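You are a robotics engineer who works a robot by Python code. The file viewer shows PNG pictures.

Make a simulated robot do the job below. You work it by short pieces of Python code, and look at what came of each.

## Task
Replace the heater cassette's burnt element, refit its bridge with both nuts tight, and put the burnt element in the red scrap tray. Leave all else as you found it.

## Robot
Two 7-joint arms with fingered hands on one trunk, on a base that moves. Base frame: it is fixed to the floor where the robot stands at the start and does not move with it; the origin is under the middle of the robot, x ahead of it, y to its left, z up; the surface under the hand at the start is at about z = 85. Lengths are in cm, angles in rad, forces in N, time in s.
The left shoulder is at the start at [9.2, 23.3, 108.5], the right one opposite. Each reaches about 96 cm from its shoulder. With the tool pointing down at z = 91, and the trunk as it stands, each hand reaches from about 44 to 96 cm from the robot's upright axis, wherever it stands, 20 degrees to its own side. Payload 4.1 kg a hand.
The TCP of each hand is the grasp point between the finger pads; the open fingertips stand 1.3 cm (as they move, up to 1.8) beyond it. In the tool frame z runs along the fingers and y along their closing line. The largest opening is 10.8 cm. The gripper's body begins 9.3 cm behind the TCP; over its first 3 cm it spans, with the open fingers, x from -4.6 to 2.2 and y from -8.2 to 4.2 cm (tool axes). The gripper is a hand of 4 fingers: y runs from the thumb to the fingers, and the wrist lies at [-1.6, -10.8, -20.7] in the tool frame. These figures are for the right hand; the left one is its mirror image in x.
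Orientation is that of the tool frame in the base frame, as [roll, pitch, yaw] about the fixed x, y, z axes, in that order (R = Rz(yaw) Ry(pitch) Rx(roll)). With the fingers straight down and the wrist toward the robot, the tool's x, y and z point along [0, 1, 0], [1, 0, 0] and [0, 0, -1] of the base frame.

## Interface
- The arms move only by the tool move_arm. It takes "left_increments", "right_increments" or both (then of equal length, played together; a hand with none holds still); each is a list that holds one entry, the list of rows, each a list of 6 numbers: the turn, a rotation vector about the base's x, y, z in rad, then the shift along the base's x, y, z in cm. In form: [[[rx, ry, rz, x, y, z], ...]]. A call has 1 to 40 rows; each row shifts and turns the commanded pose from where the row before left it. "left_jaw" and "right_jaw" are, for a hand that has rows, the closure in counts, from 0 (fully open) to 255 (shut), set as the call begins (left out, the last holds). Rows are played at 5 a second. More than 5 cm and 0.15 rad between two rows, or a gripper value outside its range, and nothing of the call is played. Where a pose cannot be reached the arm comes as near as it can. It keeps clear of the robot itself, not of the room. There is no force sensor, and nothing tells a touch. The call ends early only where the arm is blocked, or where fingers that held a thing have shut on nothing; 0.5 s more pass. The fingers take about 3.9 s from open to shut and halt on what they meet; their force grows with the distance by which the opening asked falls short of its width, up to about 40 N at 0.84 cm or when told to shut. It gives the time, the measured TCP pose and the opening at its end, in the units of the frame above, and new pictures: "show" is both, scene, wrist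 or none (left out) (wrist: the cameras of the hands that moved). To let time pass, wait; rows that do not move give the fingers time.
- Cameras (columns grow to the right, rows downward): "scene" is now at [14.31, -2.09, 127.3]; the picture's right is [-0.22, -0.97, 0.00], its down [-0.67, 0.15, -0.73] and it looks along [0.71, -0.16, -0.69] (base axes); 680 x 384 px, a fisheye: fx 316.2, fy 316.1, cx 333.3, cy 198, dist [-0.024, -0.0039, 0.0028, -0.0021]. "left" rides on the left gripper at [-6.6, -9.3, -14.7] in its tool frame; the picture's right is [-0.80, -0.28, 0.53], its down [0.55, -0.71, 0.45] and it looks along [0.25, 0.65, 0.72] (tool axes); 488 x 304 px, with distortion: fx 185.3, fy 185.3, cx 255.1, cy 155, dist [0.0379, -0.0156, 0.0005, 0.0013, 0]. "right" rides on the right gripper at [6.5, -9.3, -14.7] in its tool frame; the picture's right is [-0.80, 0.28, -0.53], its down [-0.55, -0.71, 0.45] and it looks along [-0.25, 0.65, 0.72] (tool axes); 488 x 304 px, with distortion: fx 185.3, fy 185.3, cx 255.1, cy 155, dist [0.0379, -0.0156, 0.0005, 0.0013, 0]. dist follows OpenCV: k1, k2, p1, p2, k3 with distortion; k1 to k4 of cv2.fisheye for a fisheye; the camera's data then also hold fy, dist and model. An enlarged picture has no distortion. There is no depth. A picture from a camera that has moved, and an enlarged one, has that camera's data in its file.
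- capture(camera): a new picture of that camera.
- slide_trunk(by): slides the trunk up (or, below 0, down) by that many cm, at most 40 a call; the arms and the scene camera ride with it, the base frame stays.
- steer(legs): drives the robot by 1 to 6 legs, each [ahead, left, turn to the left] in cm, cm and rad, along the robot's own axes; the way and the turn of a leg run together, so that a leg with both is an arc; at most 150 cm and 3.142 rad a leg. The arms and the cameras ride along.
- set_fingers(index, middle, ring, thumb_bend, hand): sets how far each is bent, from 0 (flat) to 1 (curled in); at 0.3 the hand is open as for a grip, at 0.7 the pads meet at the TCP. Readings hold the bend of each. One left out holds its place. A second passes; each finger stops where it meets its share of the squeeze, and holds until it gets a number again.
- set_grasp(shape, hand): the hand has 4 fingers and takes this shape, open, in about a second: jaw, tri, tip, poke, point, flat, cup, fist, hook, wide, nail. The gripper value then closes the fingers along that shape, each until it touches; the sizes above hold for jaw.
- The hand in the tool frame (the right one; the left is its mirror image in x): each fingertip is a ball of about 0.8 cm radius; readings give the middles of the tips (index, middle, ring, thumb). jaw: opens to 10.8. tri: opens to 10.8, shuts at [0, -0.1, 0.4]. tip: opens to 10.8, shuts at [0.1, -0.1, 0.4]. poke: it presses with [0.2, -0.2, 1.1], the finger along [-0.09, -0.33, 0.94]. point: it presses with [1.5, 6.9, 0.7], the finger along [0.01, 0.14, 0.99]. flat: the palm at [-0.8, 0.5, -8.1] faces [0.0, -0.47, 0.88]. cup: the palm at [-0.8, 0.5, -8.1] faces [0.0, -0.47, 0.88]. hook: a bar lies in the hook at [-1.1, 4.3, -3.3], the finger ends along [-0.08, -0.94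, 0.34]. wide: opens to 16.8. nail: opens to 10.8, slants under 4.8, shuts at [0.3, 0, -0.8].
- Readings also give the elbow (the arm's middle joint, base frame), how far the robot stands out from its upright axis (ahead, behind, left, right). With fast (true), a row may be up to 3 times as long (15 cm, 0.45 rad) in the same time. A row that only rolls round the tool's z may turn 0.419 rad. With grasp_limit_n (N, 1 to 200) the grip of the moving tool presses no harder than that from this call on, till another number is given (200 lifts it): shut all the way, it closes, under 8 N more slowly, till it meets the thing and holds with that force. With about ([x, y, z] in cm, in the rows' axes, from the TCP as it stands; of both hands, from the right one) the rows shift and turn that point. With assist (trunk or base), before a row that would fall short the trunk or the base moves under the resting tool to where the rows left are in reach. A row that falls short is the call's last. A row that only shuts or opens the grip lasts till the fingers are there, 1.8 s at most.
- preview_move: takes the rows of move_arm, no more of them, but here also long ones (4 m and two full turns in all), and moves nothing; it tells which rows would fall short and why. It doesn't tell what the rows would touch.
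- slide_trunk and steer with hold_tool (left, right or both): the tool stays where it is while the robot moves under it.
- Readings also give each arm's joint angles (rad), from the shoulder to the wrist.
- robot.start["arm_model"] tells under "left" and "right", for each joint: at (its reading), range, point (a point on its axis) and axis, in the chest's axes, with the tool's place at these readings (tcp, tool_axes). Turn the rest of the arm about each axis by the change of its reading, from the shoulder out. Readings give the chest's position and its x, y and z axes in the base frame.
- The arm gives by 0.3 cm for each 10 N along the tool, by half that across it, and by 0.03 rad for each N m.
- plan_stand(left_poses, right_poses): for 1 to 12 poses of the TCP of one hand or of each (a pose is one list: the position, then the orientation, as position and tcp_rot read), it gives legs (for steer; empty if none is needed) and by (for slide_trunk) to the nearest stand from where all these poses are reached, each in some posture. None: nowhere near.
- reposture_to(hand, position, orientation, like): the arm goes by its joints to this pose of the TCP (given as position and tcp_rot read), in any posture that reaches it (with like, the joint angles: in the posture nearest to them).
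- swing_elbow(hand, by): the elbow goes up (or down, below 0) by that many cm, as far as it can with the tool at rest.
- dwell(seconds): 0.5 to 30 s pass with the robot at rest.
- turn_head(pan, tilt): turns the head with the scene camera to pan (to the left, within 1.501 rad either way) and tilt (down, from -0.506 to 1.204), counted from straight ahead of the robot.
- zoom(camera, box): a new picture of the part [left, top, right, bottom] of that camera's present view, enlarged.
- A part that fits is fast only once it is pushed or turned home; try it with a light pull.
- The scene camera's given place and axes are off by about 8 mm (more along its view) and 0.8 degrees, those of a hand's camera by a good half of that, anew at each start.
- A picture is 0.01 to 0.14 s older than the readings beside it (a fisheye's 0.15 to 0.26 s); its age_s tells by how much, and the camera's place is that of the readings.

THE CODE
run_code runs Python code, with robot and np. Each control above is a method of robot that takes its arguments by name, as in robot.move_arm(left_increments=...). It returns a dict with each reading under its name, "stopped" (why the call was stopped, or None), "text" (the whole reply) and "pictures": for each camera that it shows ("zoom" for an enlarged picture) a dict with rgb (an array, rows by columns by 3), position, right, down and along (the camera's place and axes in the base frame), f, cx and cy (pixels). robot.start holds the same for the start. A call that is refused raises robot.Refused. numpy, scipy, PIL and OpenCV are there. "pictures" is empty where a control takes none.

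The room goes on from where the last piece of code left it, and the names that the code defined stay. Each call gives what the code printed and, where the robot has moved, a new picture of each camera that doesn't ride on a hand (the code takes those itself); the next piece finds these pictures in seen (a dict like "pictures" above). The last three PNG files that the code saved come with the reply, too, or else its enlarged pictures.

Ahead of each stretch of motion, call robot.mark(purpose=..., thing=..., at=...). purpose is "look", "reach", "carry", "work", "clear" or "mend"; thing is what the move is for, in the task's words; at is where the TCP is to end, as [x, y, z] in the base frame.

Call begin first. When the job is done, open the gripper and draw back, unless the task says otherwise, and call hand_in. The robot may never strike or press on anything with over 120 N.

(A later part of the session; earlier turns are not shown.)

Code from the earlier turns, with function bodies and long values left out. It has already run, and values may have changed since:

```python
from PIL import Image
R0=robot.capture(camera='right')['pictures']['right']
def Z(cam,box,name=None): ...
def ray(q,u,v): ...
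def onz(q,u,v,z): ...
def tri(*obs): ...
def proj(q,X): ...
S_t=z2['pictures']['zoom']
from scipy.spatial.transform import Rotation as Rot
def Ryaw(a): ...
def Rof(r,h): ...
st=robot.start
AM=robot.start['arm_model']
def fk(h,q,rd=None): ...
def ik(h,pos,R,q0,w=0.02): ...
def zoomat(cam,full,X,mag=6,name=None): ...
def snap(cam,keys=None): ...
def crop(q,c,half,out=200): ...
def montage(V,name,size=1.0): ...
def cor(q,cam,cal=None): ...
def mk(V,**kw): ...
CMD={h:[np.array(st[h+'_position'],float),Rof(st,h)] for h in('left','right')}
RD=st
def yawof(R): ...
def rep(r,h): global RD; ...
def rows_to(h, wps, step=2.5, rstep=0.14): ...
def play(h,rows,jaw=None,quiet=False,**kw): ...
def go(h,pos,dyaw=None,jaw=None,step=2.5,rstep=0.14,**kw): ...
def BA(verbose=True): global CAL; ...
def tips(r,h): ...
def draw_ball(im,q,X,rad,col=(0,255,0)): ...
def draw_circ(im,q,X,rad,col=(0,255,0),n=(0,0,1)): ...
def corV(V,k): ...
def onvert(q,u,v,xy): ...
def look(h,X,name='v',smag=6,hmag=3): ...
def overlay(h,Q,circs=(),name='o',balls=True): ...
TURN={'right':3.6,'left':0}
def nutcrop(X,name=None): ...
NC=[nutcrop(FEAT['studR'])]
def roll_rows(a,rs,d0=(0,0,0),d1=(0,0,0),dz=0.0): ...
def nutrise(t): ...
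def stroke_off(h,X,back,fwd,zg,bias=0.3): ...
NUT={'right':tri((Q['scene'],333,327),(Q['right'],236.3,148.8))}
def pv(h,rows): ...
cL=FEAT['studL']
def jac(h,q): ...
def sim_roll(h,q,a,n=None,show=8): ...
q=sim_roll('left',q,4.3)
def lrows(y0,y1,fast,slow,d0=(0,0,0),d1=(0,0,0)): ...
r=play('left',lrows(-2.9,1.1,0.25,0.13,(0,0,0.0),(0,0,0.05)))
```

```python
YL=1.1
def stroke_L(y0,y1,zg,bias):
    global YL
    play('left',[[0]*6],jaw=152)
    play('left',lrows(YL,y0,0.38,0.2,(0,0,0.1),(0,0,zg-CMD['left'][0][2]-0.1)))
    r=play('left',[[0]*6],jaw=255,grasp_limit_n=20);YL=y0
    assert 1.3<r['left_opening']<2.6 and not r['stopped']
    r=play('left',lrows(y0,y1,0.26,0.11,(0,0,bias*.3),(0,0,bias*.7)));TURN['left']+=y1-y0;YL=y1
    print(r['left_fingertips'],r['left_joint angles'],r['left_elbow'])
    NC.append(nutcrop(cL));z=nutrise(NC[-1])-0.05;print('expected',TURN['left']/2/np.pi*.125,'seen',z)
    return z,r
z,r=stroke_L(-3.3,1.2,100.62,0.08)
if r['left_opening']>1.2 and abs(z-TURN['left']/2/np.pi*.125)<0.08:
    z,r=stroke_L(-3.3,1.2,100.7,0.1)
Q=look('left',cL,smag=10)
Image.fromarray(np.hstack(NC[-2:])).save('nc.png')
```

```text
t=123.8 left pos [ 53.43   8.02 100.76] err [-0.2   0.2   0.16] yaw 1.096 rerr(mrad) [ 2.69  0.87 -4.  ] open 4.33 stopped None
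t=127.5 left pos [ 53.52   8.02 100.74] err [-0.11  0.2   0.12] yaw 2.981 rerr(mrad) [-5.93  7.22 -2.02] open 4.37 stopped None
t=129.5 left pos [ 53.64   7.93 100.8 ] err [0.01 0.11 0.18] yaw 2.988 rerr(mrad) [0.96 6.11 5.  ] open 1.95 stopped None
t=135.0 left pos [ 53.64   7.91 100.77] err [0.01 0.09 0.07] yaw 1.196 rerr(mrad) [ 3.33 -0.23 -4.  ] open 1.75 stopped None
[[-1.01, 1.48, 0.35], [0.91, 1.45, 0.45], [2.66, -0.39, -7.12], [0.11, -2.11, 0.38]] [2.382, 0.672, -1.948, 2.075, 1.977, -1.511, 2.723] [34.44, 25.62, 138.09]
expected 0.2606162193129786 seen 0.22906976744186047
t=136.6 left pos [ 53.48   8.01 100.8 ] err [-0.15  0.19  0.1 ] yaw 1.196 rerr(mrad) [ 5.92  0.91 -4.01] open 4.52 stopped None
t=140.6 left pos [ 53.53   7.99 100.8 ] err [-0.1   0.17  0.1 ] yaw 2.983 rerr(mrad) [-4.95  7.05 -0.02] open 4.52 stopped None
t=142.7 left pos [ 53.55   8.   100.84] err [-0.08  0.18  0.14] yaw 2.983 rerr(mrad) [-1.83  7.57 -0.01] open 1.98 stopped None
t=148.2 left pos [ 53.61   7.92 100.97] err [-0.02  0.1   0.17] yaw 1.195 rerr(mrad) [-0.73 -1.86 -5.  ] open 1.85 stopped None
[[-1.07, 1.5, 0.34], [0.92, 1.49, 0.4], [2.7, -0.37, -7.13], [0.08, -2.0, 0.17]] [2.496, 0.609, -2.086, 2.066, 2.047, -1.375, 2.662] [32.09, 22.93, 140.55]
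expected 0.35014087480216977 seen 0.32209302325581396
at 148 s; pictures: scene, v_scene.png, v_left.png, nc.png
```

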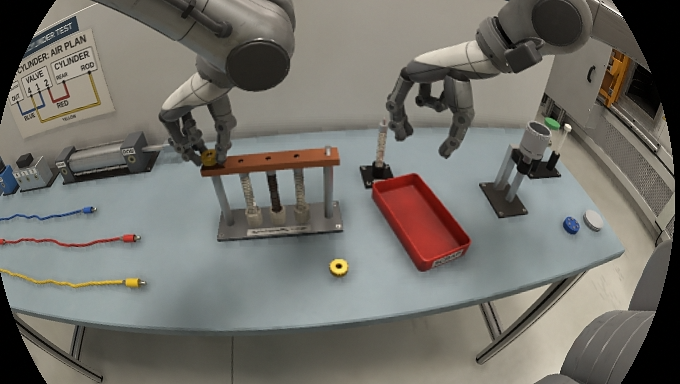

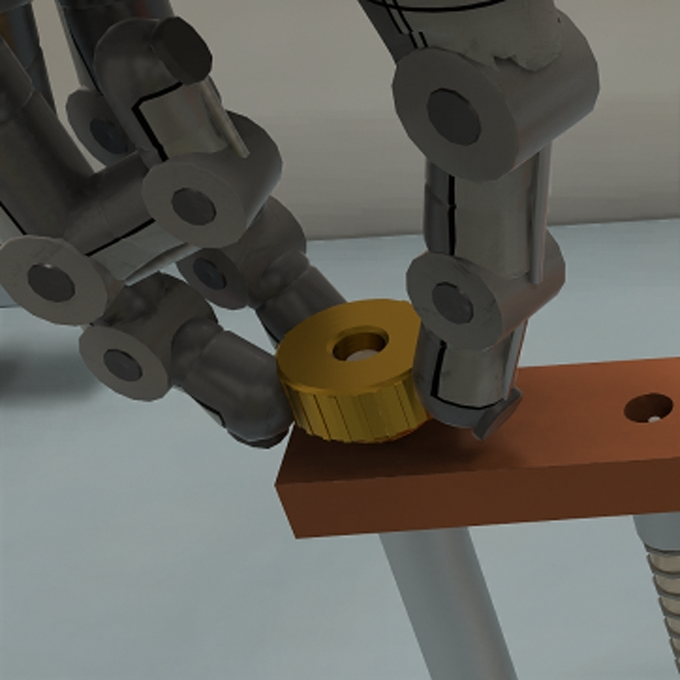

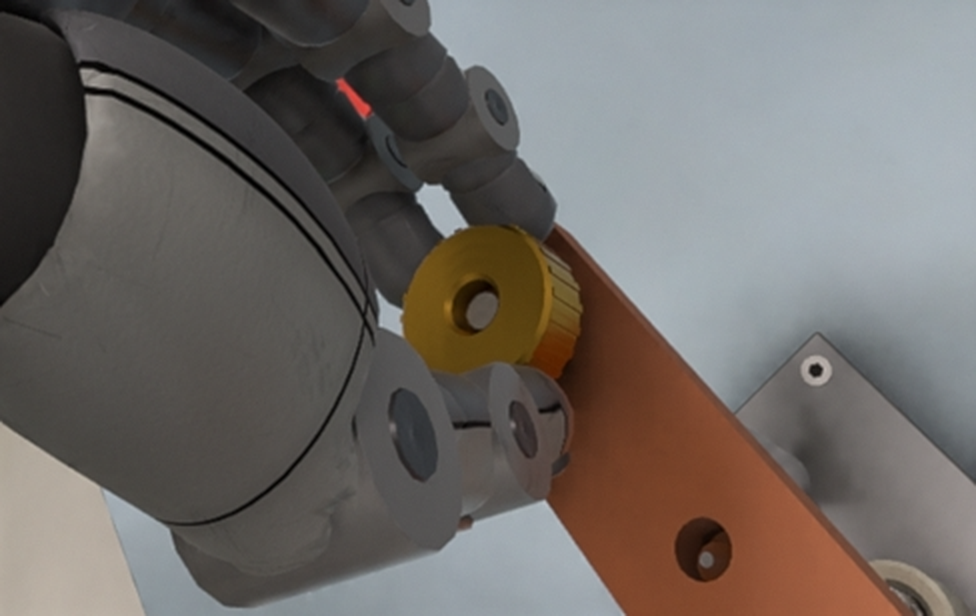

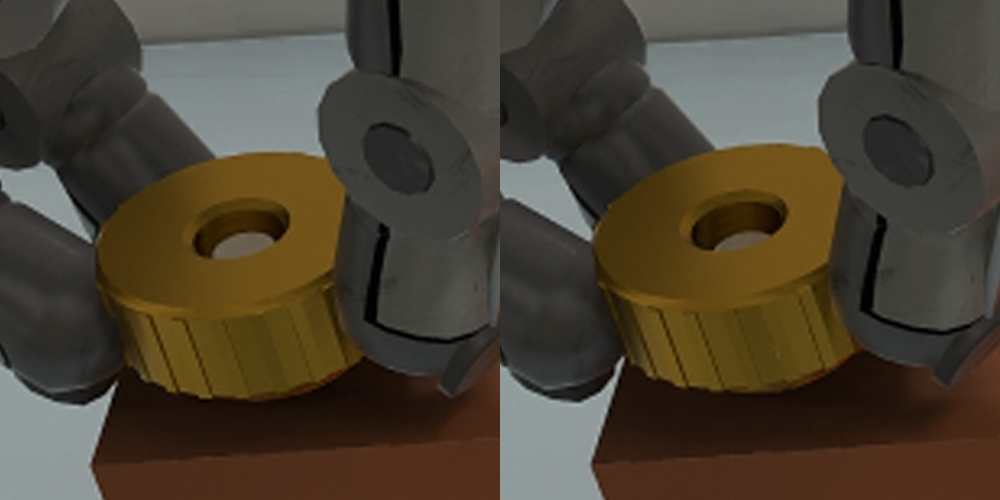

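```python
z,r=stroke_L(-3.5,1.2,100.82,0.12)
if r['left_opening']>1.2 and abs(z-TURN['left']/2/np.pi*.125)<0.1:
    z,r=stroke_L(-3.5,1.2,100.93,0.12)
    r=play('left',[[0,0,0,0,0,0.3]]);NC.append(nutcrop(cL));print(nutrise(NC[-1])-0.05)
Q=look('left',cL,smag=10)
Image.fromarray(np.hstack(NC[-2:])).save('nc.png')
```

```text
t=149.7 left pos [ 53.54   7.86 100.97] err [-0.09  0.04  0.17] yaw 1.199 rerr(mrad) [-1.5   1.66 -1.  ] open 4.56 stopped None
t=153.6 left pos [ 53.5    7.93 101.14] err [-0.13  0.11  0.32] yaw 2.779 rerr(mrad) [-1.1   2.75 -4.  ] open 4.52 stopped None
t=155.5 left pos [ 53.55   7.92 101.14] err [-0.08  0.1   0.32] yaw 2.782 rerr(mrad) [ 3.58  0.99 -1.  ] open 1.79 stopped None
t=161.3 left pos [ 53.64   7.97 101.17] err [0.01 0.15 0.23] yaw 1.202 rerr(mrad) [-3.52 -0.78  2.  ] open 1.77 stopped None
[[-1.02, 1.51, 0.4], [0.77, 1.58, 0.43], [2.68, -0.44, -7.06], [0.13, -2.02, 0.23]] [2.506, 0.606, -2.091, 2.063, 2.061, -1.372, 2.66] [31.63, 22.61, 140.7]
expected 0.4436444038686583 seen 0.40348837209302324
t=162.9 left pos [ 53.44   8.01 101.15] err [-0.19  0.19  0.21] yaw 1.202 rerr(mrad) [0.15 3.16 2.  ] open 4.43 stopped None
t=166.8 left pos [ 53.33   8.   100.93] err [-0.3   0.18  0.  ] yaw 2.779 rerr(mrad) [-2.62  4.39 -4.01] open 4.46 stopped None
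t=168.9 left pos [ 53.42   8.02 101.08] err [-0.21  0.2   0.15] yaw 2.780 rerr(mrad) [ 3.35  3.21 -3.  ] open 2.0 stopped None
t=174.6 left pos [ 53.54   7.98 101.07] err [-0.09  0.16  0.02] yaw 1.201 rerr(mrad) [-2.53 -6.53  1.  ] open 1.83 stopped None
[[-1.11, 1.48, 0.42], [0.87, 1.5, 0.39], [2.7, -0.44, -7.08], [0.21, -1.97, 0.13]] [2.515, 0.602, -2.101, 2.068, 2.059, -1.358, 2.656] [31.43, 22.6, 140.91]
expected 0.5371479329351467 seen 0.4732558139534884
t=175.3 left pos [ 53.64   8.01 101.51] err [0.01 0.19 0.16] yaw 1.198 rerr(mrad) [-2.18 -5.59 -2.  ] open 1.82 stopped None
0.6825581395348836
at 175 s; pictures: scene, v_scene.png, v_left.png, nc.png
```

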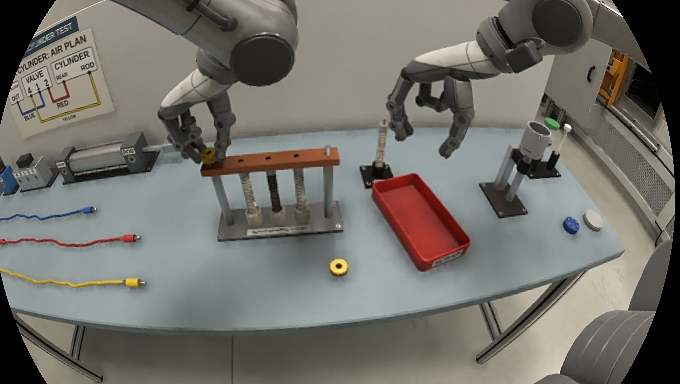

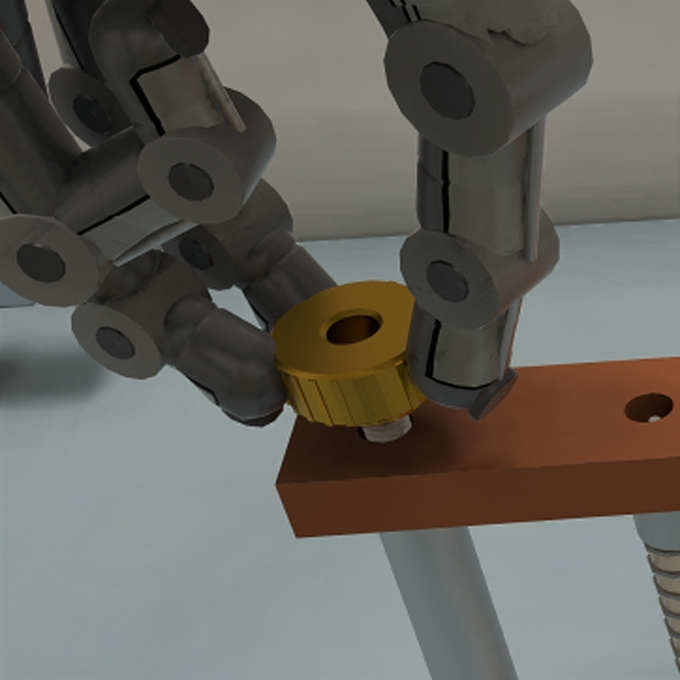

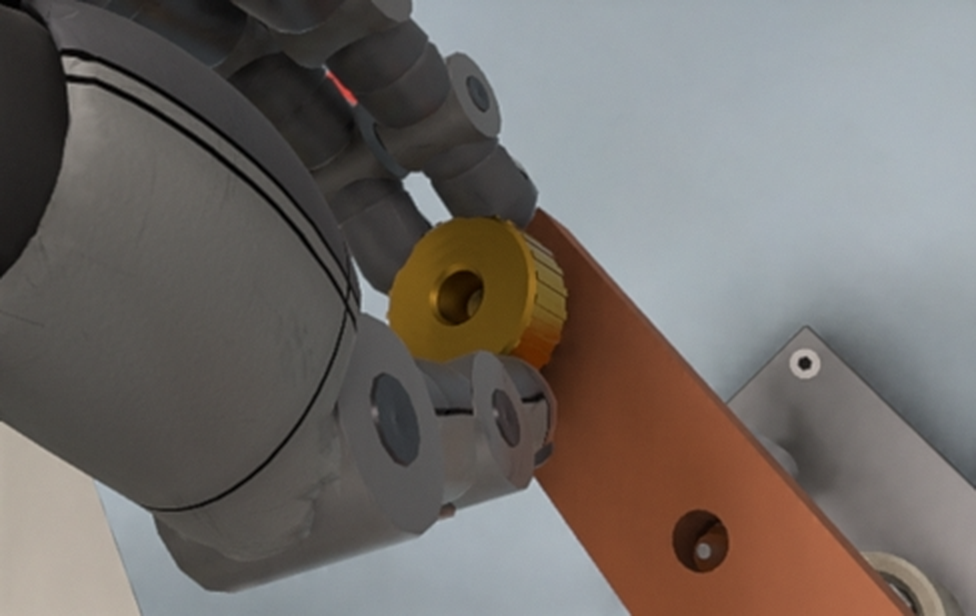

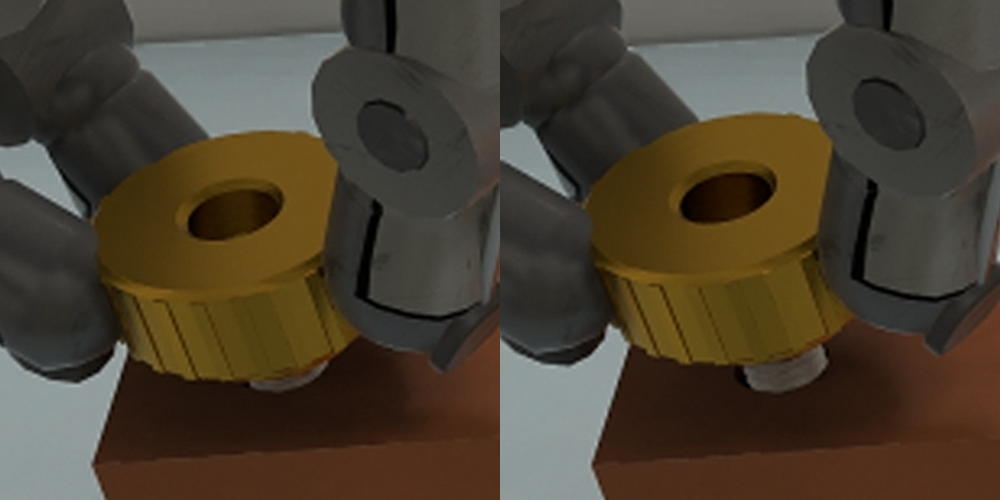

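```python
p=CMD['left'][0].copy()
rows=rows_to('left',[(p+[0,0,2.1],None)],step=0.5)
CMD['left'][0]=p+[0,0,2.1]
rows2=rows_to('left',[([47,9,103.5],None),([43.5,9.7,101.5],None),([42,10,97.5],None),([42,10,88.0],None)],step=2.2)+[[0,0,0,0,0,-0.55]]*3
CMD['left'][0]=p
t=pv('left',rows+rows2)
if t.startswith('every row'):
    robot.mark(purpose='carry',thing='left nut',at=[42,10,86.3])
    r=play('left',rows)
    Q=look('left',cL+[0,0,1.5],name='w',smag=10)
```

```text
left hand would fall short: row 18, 19, 20, 21 (row 18: the arm would meet the robot's body; short by 0.5 cm and 0.0 rad; another posture of the arm reaches the last pose; with assist the robot looks for a place from which the rows are in reach)
at 175 s; pictures: scene
```

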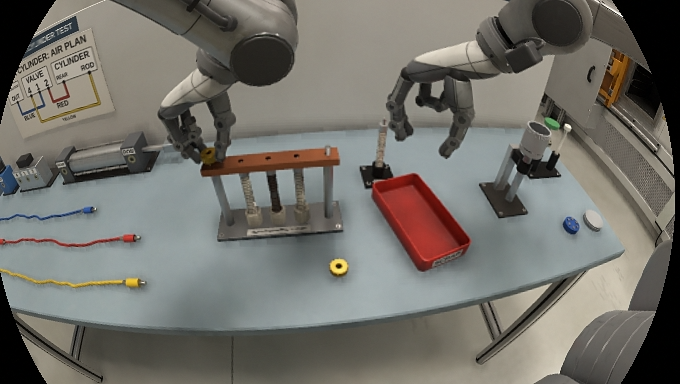

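```python
def plan_nutL(x,y,dy):
    p=CMD['left'][0].copy()
    CMD['left'][0]=p+[0,0,2.1];e=np.array([x,y,0])-[p[0],p[1],0];b=np.array([p[0],p[1],0])
    rr=rows_to('left',[(b+.6*e+[0,0,103.5],dy*.6),(b+.9*e+[0,0,101.5],dy*.3),(b+e+[0,0,97.5],dy*.1),([x,y,88.0],None)],step=2.2)
    CMD['left'][0]=p;return rr
for x,y,dy in ((55,18,-1.2),(58,18,-1.1),(60,18,-1.0),(44,12,0),(63,18,-0.6)):
    print(x,y,dy);pv('left',rows+plan_nutL(x,y,dy)+[[0,0,0,0,0,-1.8]])
```

```text
55 18 -1.2
every row is in reach
58 18 -1.1
every row is in reach
60 18 -1.0
every row is in reach
44 12 0
left hand would fall short: row 18 (row 18: the arm would meet the robot's body; short by 1.5 cm and 0.0 rad; another posture of the arm reaches the last pose; with assist the robot looks for a place from which the rows are in reach)
63 18 -0.6
every row is in reach
at 175 s; pictures: scene
```

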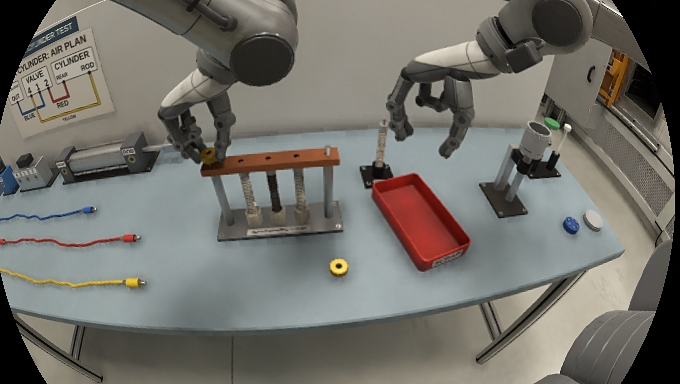

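```python
rows2=plan_nutL(55,19,-1.2)
robot.mark(purpose='carry',thing='left nut',at=[55,19,86.3])
r=play('left',rows)
Q=look('left',cL+[0,0,1.5],name='w',smag=10)
assert r['left_opening']>1.5 and abs(r['left_position'][2]-CMD['left'][0][2])<0.35
r=play('left',rows2)
print(r['left_joint angles'],r['left_elbow'])
V11=snap('left')
Q=look('left',[55,19,87.5],smag=7)
montage(V11,'m');None
```

```text
t=176.8 left pos [ 53.52   8.04 103.55] err [-0.11  0.22  0.1 ] yaw 1.195 rerr(mrad) [ 1.31 -2.66 -5.  ] open 1.98 stopped None
t=180.6 left pos [54.98 19.4  88.07] err [-0.02  0.4   0.07] yaw -0.001 rerr(mrad) [ 1.  2. -1.] open 1.9 stopped None
[1.977, 1.23, -2.194, 2.461, 0.74, -0.99, 1.932] [32.78, 48.58, 125.86]
at 181 s; pictures: scene, v_scene.png, v_left.png, m.png
```

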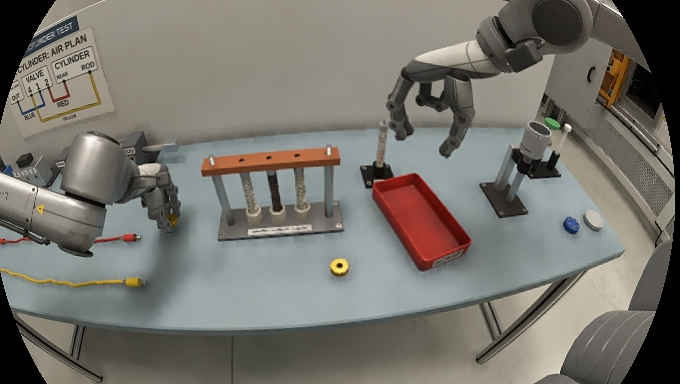

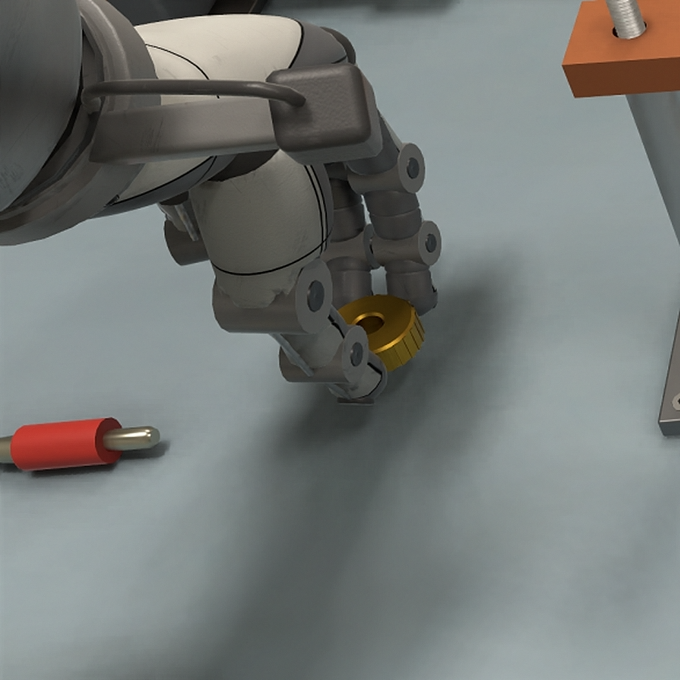

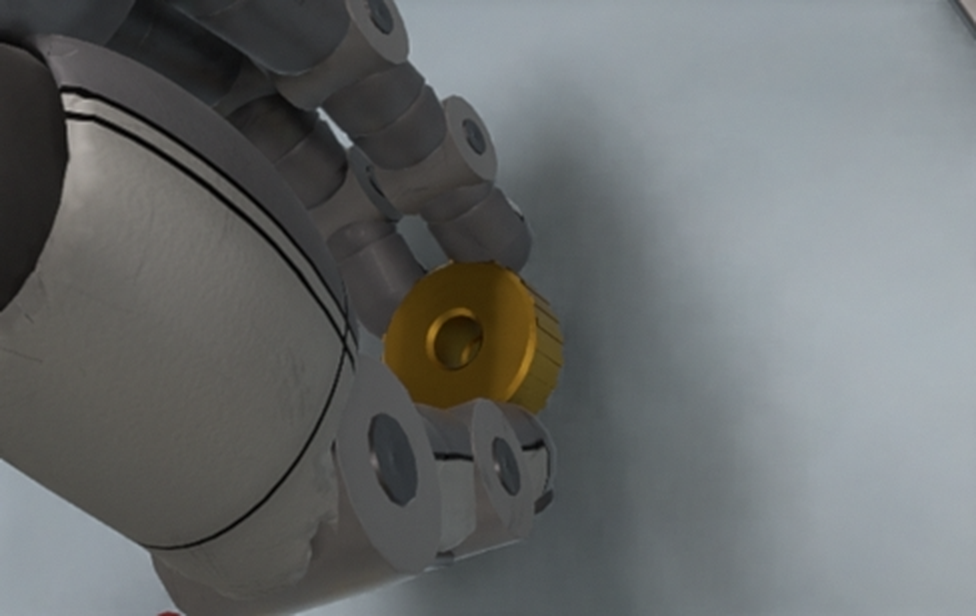

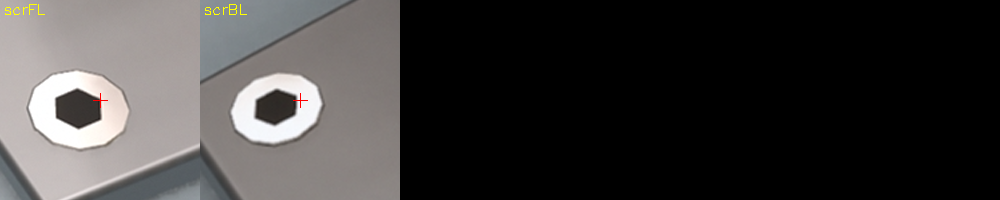

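```python
r=go('left',[55,19,86.2],step=0.5)
robot.mark(purpose='clear',thing='left nut',at=[55,19,90])
r=play('left',[[0]*6],jaw=145)
Q=look('left',[55,19,86.5],smag=7)
```

```text
t=181.9 left pos [54.84 19.26 86.42] err [-0.16  0.26  0.22] yaw 0.001 rerr(mrad) [1. 0. 1.] open 1.9 stopped None
t=183.5 left pos [54.84 19.24 86.37] err [-0.16  0.24  0.17] yaw -0.001 rerr(mrad) [ 1.  2. -1.] open 4.68 stopped None
at 184 s; pictures: scene, v_scene.png, v_left.png
```

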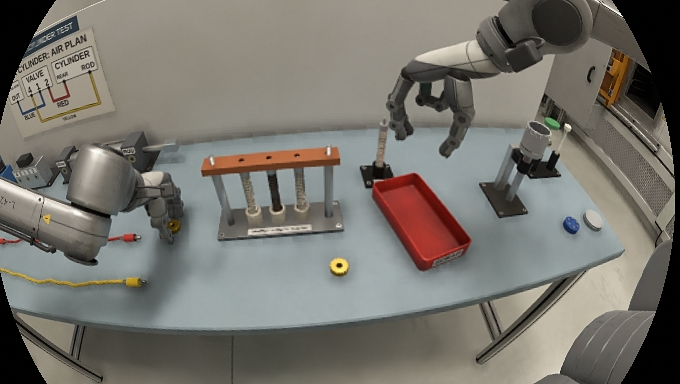

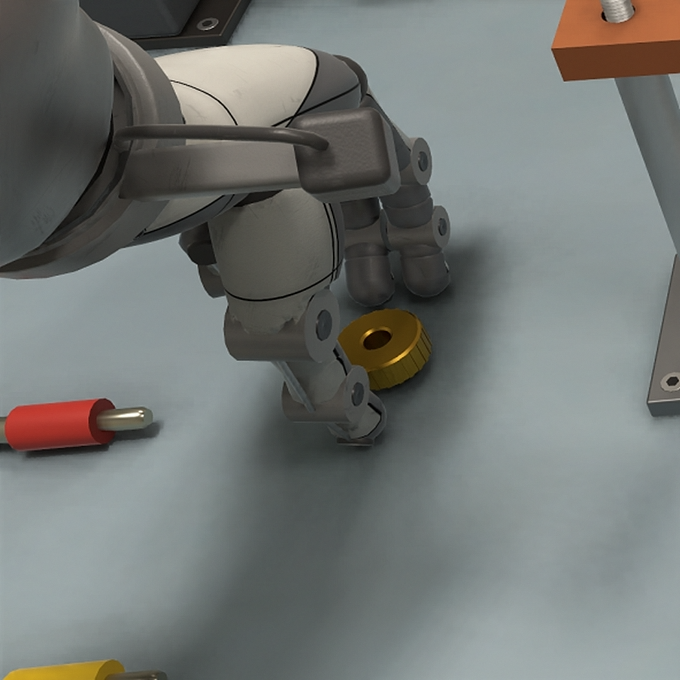

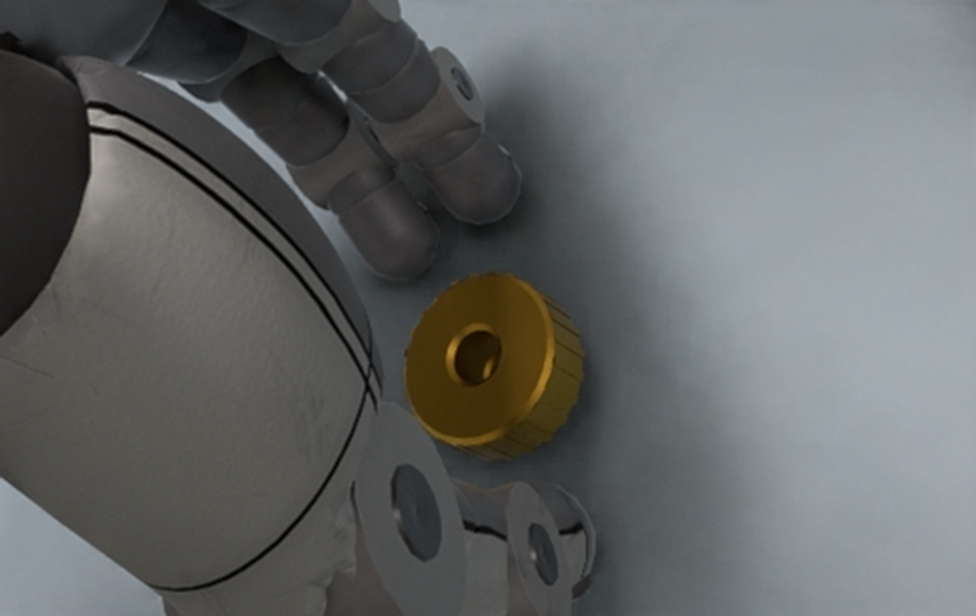

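```python
NUT['left']=tri((Q['scene'],377,339),(Q['left'],237,178));print(NUT)
robot.mark(purpose='reach',thing='bridge',at=[52.8,-0.8,98.9])
r=play('left',rows_to('left',[([55,19,89],None),([55,18.5,100],None),([54.5,14,104.5],-0.04),([53.2,2,104],-0.05),([52.95,-0.95,102.3],None)],step=2.5),jaw=132)
print(r['left_joint angles'],r['left_elbow'],r['left_fingertips'])
V12=snap('left');montage(V12,'m');Image.fromarray(V12['full']['rgb']).resize((976,608)).save('f.png')
```

```text
{'right': (array([40.52, -8.75, 87.04]), [0.08, 0.08]), 'left': (array([54.5 , 19.39, 86.41]), [0.17, 0.17])}
t=187.5 left pos [ 52.82  -0.73 102.51] err [-0.13  0.22  0.21] yaw -0.090 rerr(mrad) [ 0.91 -1.09 -0.  ] open 5.15 stopped None
[2.375, 0.831, -1.934, 2.3, 1.386, -0.993, 1.911] [33.31, 31.9, 138.11] [[-0.97, 3.48, 0.35], [0.99, 3.45, 0.39], [2.73, -0.79, -5.96], [0.3, -3.44, 0.31]]
at 188 s; pictures: scene, m.png, f.png
```

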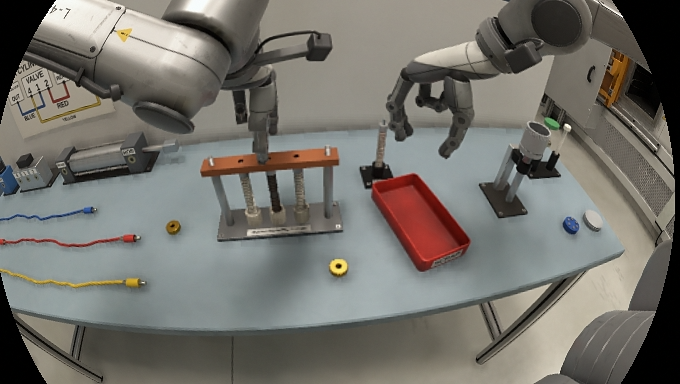

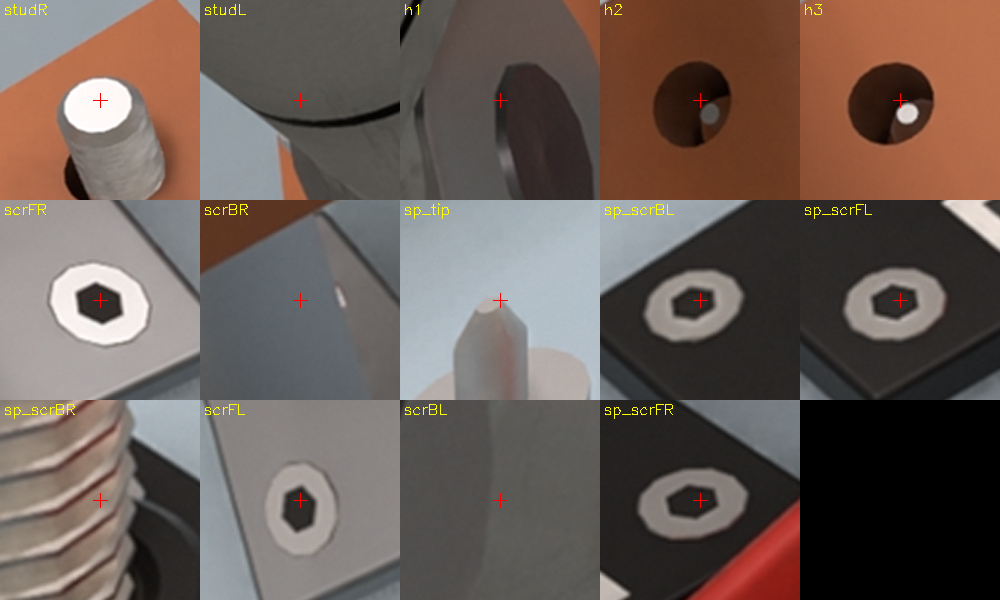

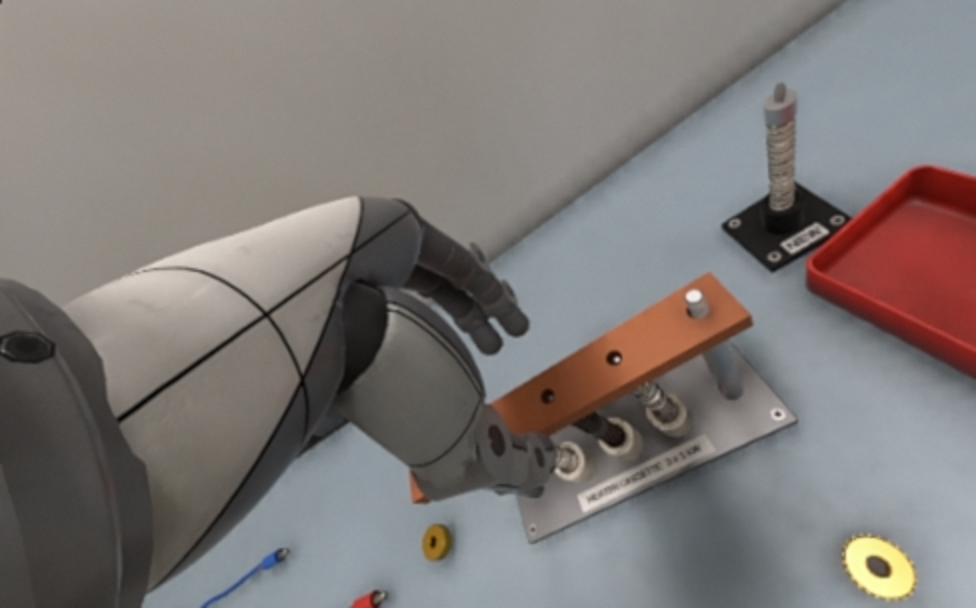

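```python
mk(V12,studR=(97.5,105),scrFR=(99.5,303),sp_tip=(488,305),sp_scrBL=(693,303),sp_scrFL=(894.5,302),scrFL=(299.5,508.5),sp_scrFR=(692,501.5))
r=go('left',[53.05,-0.98,98.72],step=1.0)
r=play('left',[[0]*6],jaw=255,grasp_limit_n=18)
print(r['left_fingertips']);print(tips(r,'left'))
Q=look('left',[52.8,-0.8,98.5],smag=4,hmag=2)
full=robot.capture(camera='right')['pictures']['right'];q=zoomat('right',cor(full,'right'),np.array([52.8,-0.8,98.5]),3);Image.fromarray(q['rgb']).resize((976,616),Image.LANCZOS).save('r.png')
```

```text
t=188.7 left pos [52.82 -0.84 98.82] err [-0.23  0.14  0.1 ] yaw -0.090 rerr(mrad) [1.09 0.91 0.  ] open 5.15 stopped None
t=190.6 left pos [52.81 -0.84 98.84] err [-0.24  0.14  0.12] yaw -0.090 rerr(mrad) [ 0.91 -1.09 -0.  ] open 2.44 stopped None
[[-0.91, 1.87, 0.39], [1.03, 1.87, 0.34], [2.69, -0.76, -6.51], [0.07, -2.27, 0.26]]
[[ 54.59  -1.91  98.45]
 [ 54.76   0.02  98.5 ]
 [ 52.3    1.9  105.35]
 [ 50.56  -0.57  98.58]]
at 191 s; pictures: scene, v_scene.png, v_left.png, r.png
```

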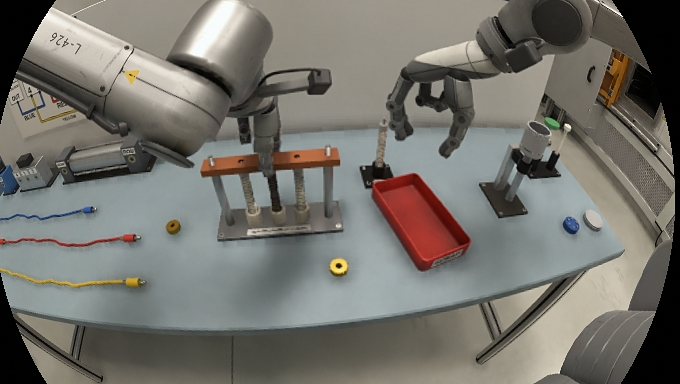

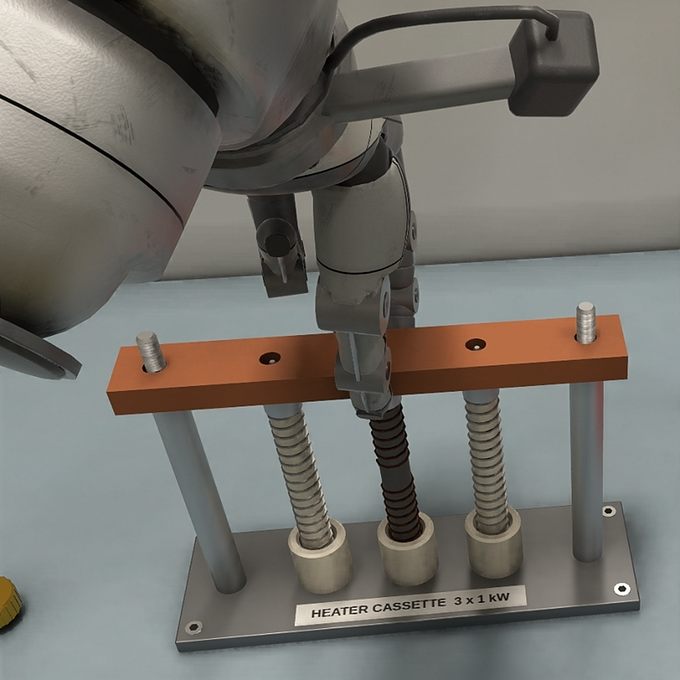

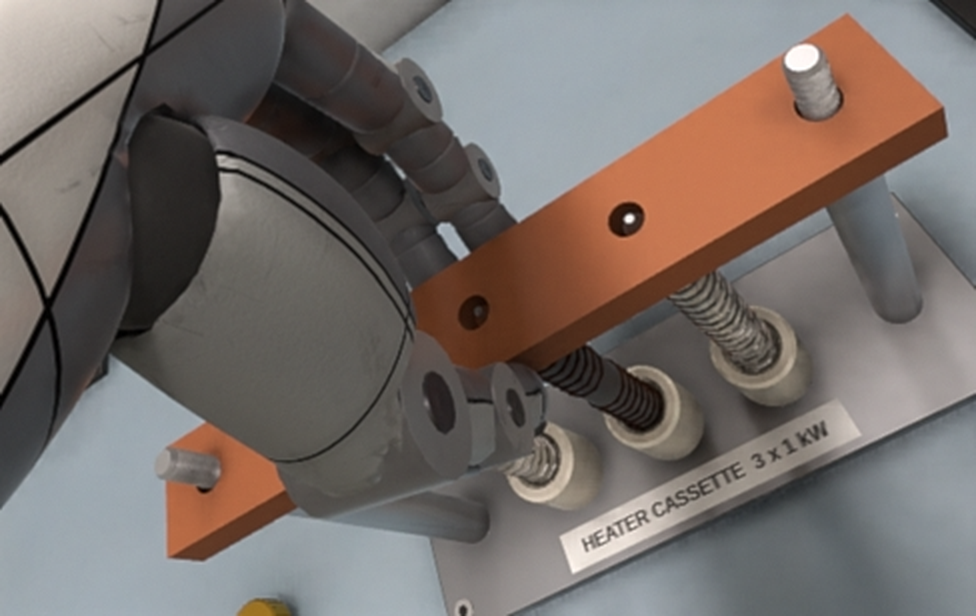

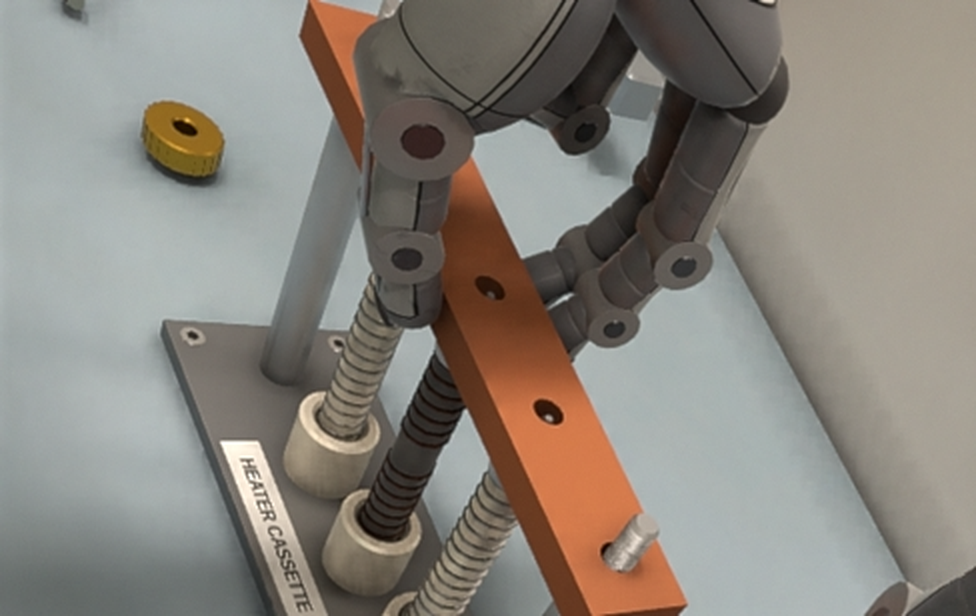

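```python
SEAT=dict(cmd=[CMD['left'][0].copy(),CMD['left'][1].copy()],rd=RD,Q=Q)
SEAT['V']=snap('left')
SEAT['z']=Z('left',[250,110,412,211])
robot.mark(purpose='carry',thing='bridge',at=[56,22,107])
r=go('left',CMD['left'][0]+[0,0,0.9],step=0.3)
Q=look('left',[52.8,-0.8,98.5],smag=4,hmag=2)
```

```text
t=191.7 left pos [52.9  -0.95 99.63] err [-0.15  0.03  0.01] yaw -0.090 rerr(mrad) [-1.09 -0.91  0.  ] open 2.42 stopped None
at 192 s; pictures: scene, v_scene.png, v_left.png
```

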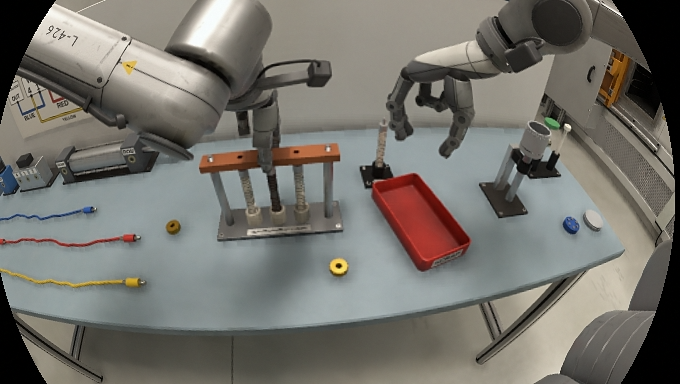

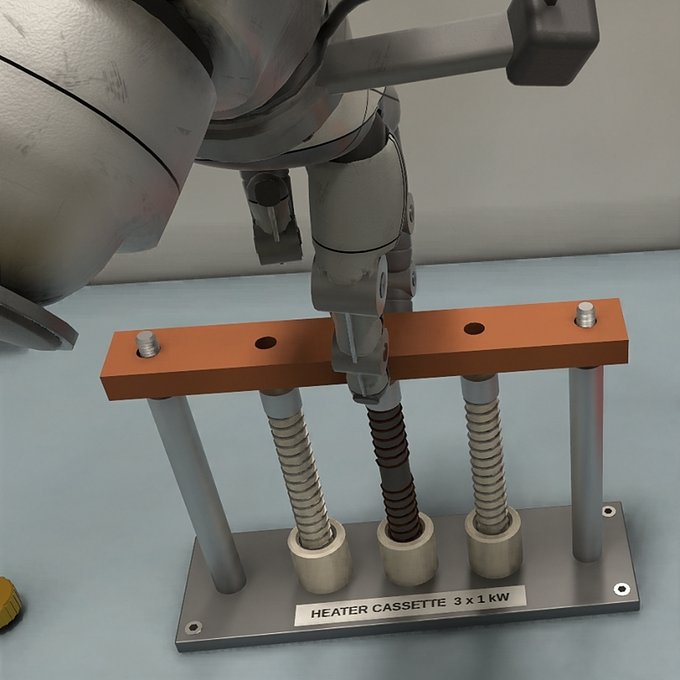

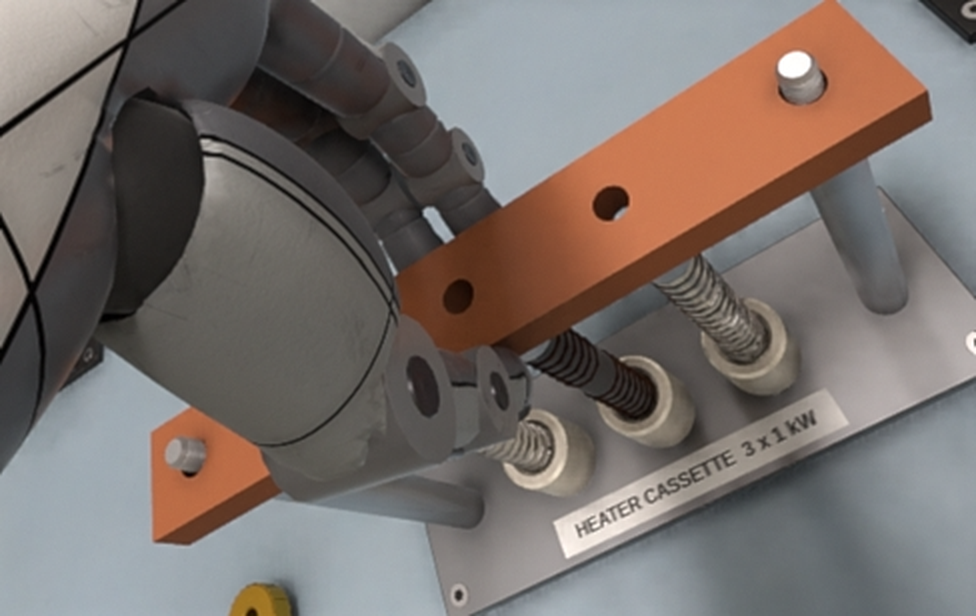

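```python
r=go('left',CMD['left'][0]+[0,0,2.6],step=0.45)
ABOVE=dict(cmd=CMD['left'][0].copy(),rd=r,z=Z('left',[250,110,412,211]),Q=look('left',[52.8,-0.8,98.5],name='w',smag=4,hmag=2))
assert abs(r['left_position'][2]-CMD['left'][0][2])<0.35 and r['left_opening']>2.1
a=SEAT['z']['rgb'];b=ABOVE['z']['rgb']
Image.fromarray(np.vstack([a,b])).resize((732,924),Image.LANCZOS).save('cmp.png')
```

```text
t=193.4 left pos [ 52.9   -0.88 102.32] err [-0.15  0.1   0.1 ] yaw -0.090 rerr(mrad) [ 0.91 -1.09 -0.  ] open 2.42 stopped None
at 193 s; pictures: scene, w_scene.png, w_left.png, cmp.png
```

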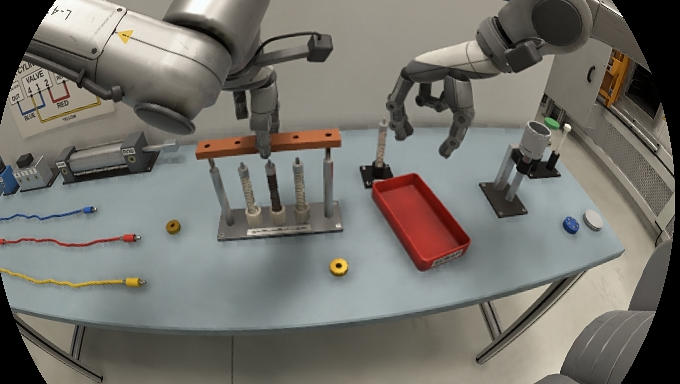

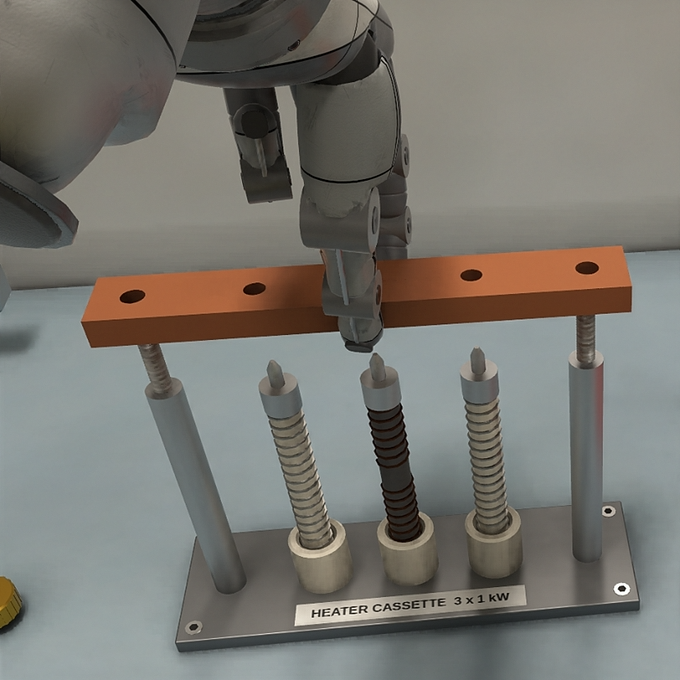

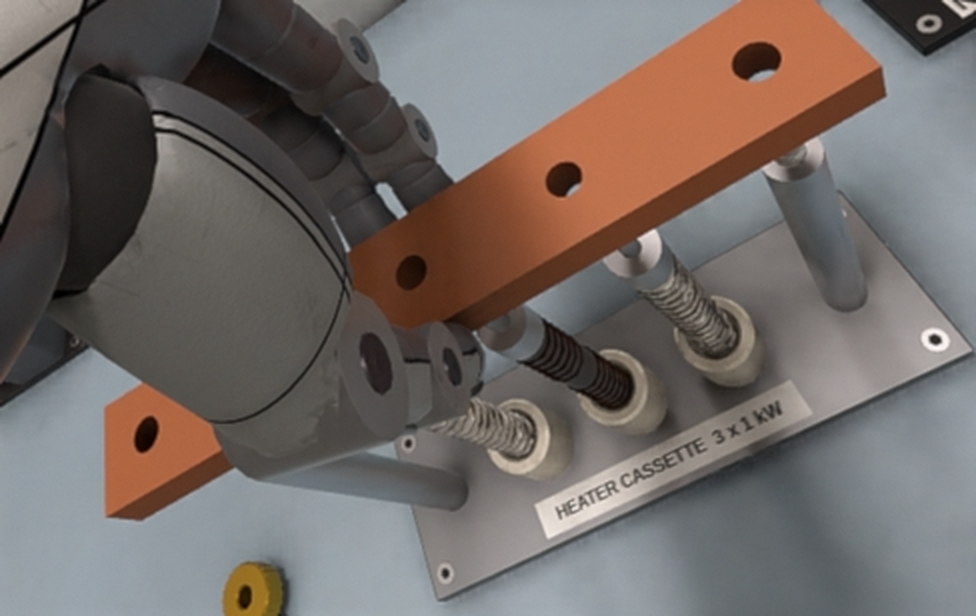

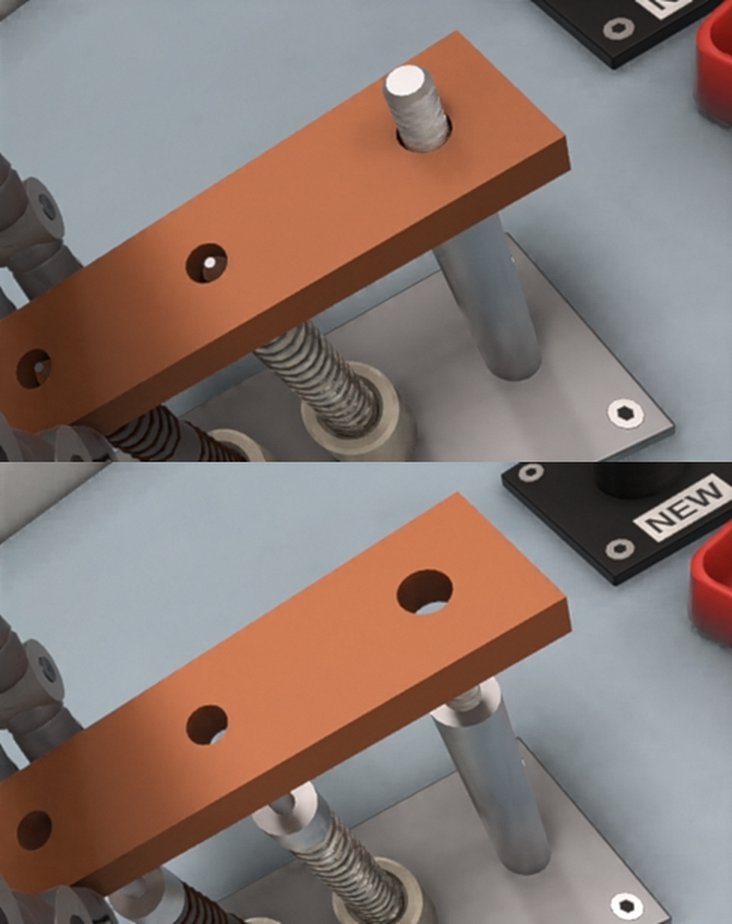

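```python
r=play('left',rows_to('left',[(CMD['left'][0]+[0.1,1,1.6],None),([56,24,107],None)],step=2.2))
print(r['left_joint angles'],r['left_elbow'])
qt=cor(S_t,'scene');qr=cor(R0,'right')
for n,a,b in (('BL',(164,317),(329,354)),('BR',(314,278),(408,388)),('FR',(532,523),(330,597)),('FL',(352,587),(202,572))):
    print(n,*tri((qt,*a),(qr,b[0]/2-.25,b[1]/2-.25)))
Q=look('right',[52.8,-0.8,94],smag=6,hmag=3)
full=robot.capture(camera='left')['pictures']['left'];Image.fromarray(full['rgb']).resize((976,608),Image.LANCZOS).save('l.png')
```

```text
t=196.7 left pos [ 55.94  24.38 107.02] err [-0.06  0.38  0.02] yaw -0.090 rerr(mrad) [-1.09 -0.91  0.  ] open 2.42 stopped None
[2.405, 1.466, -2.096, 2.323, 1.482, -0.986, 1.236] [21.59, 51.75, 131.51]
BL [ 55.9  -18.98  87.97] [0.0, 0.0]
BR [ 56.63 -27.75  88.65] [0.06, 0.06]
FR [ 38.79 -30.39  88.71] [0.01, 0.01]
FL [ 37.52 -21.35  88.4 ] [0.0, 0.0]
at 197 s; pictures: scene, v_scene.png, v_right.png, l.png
```

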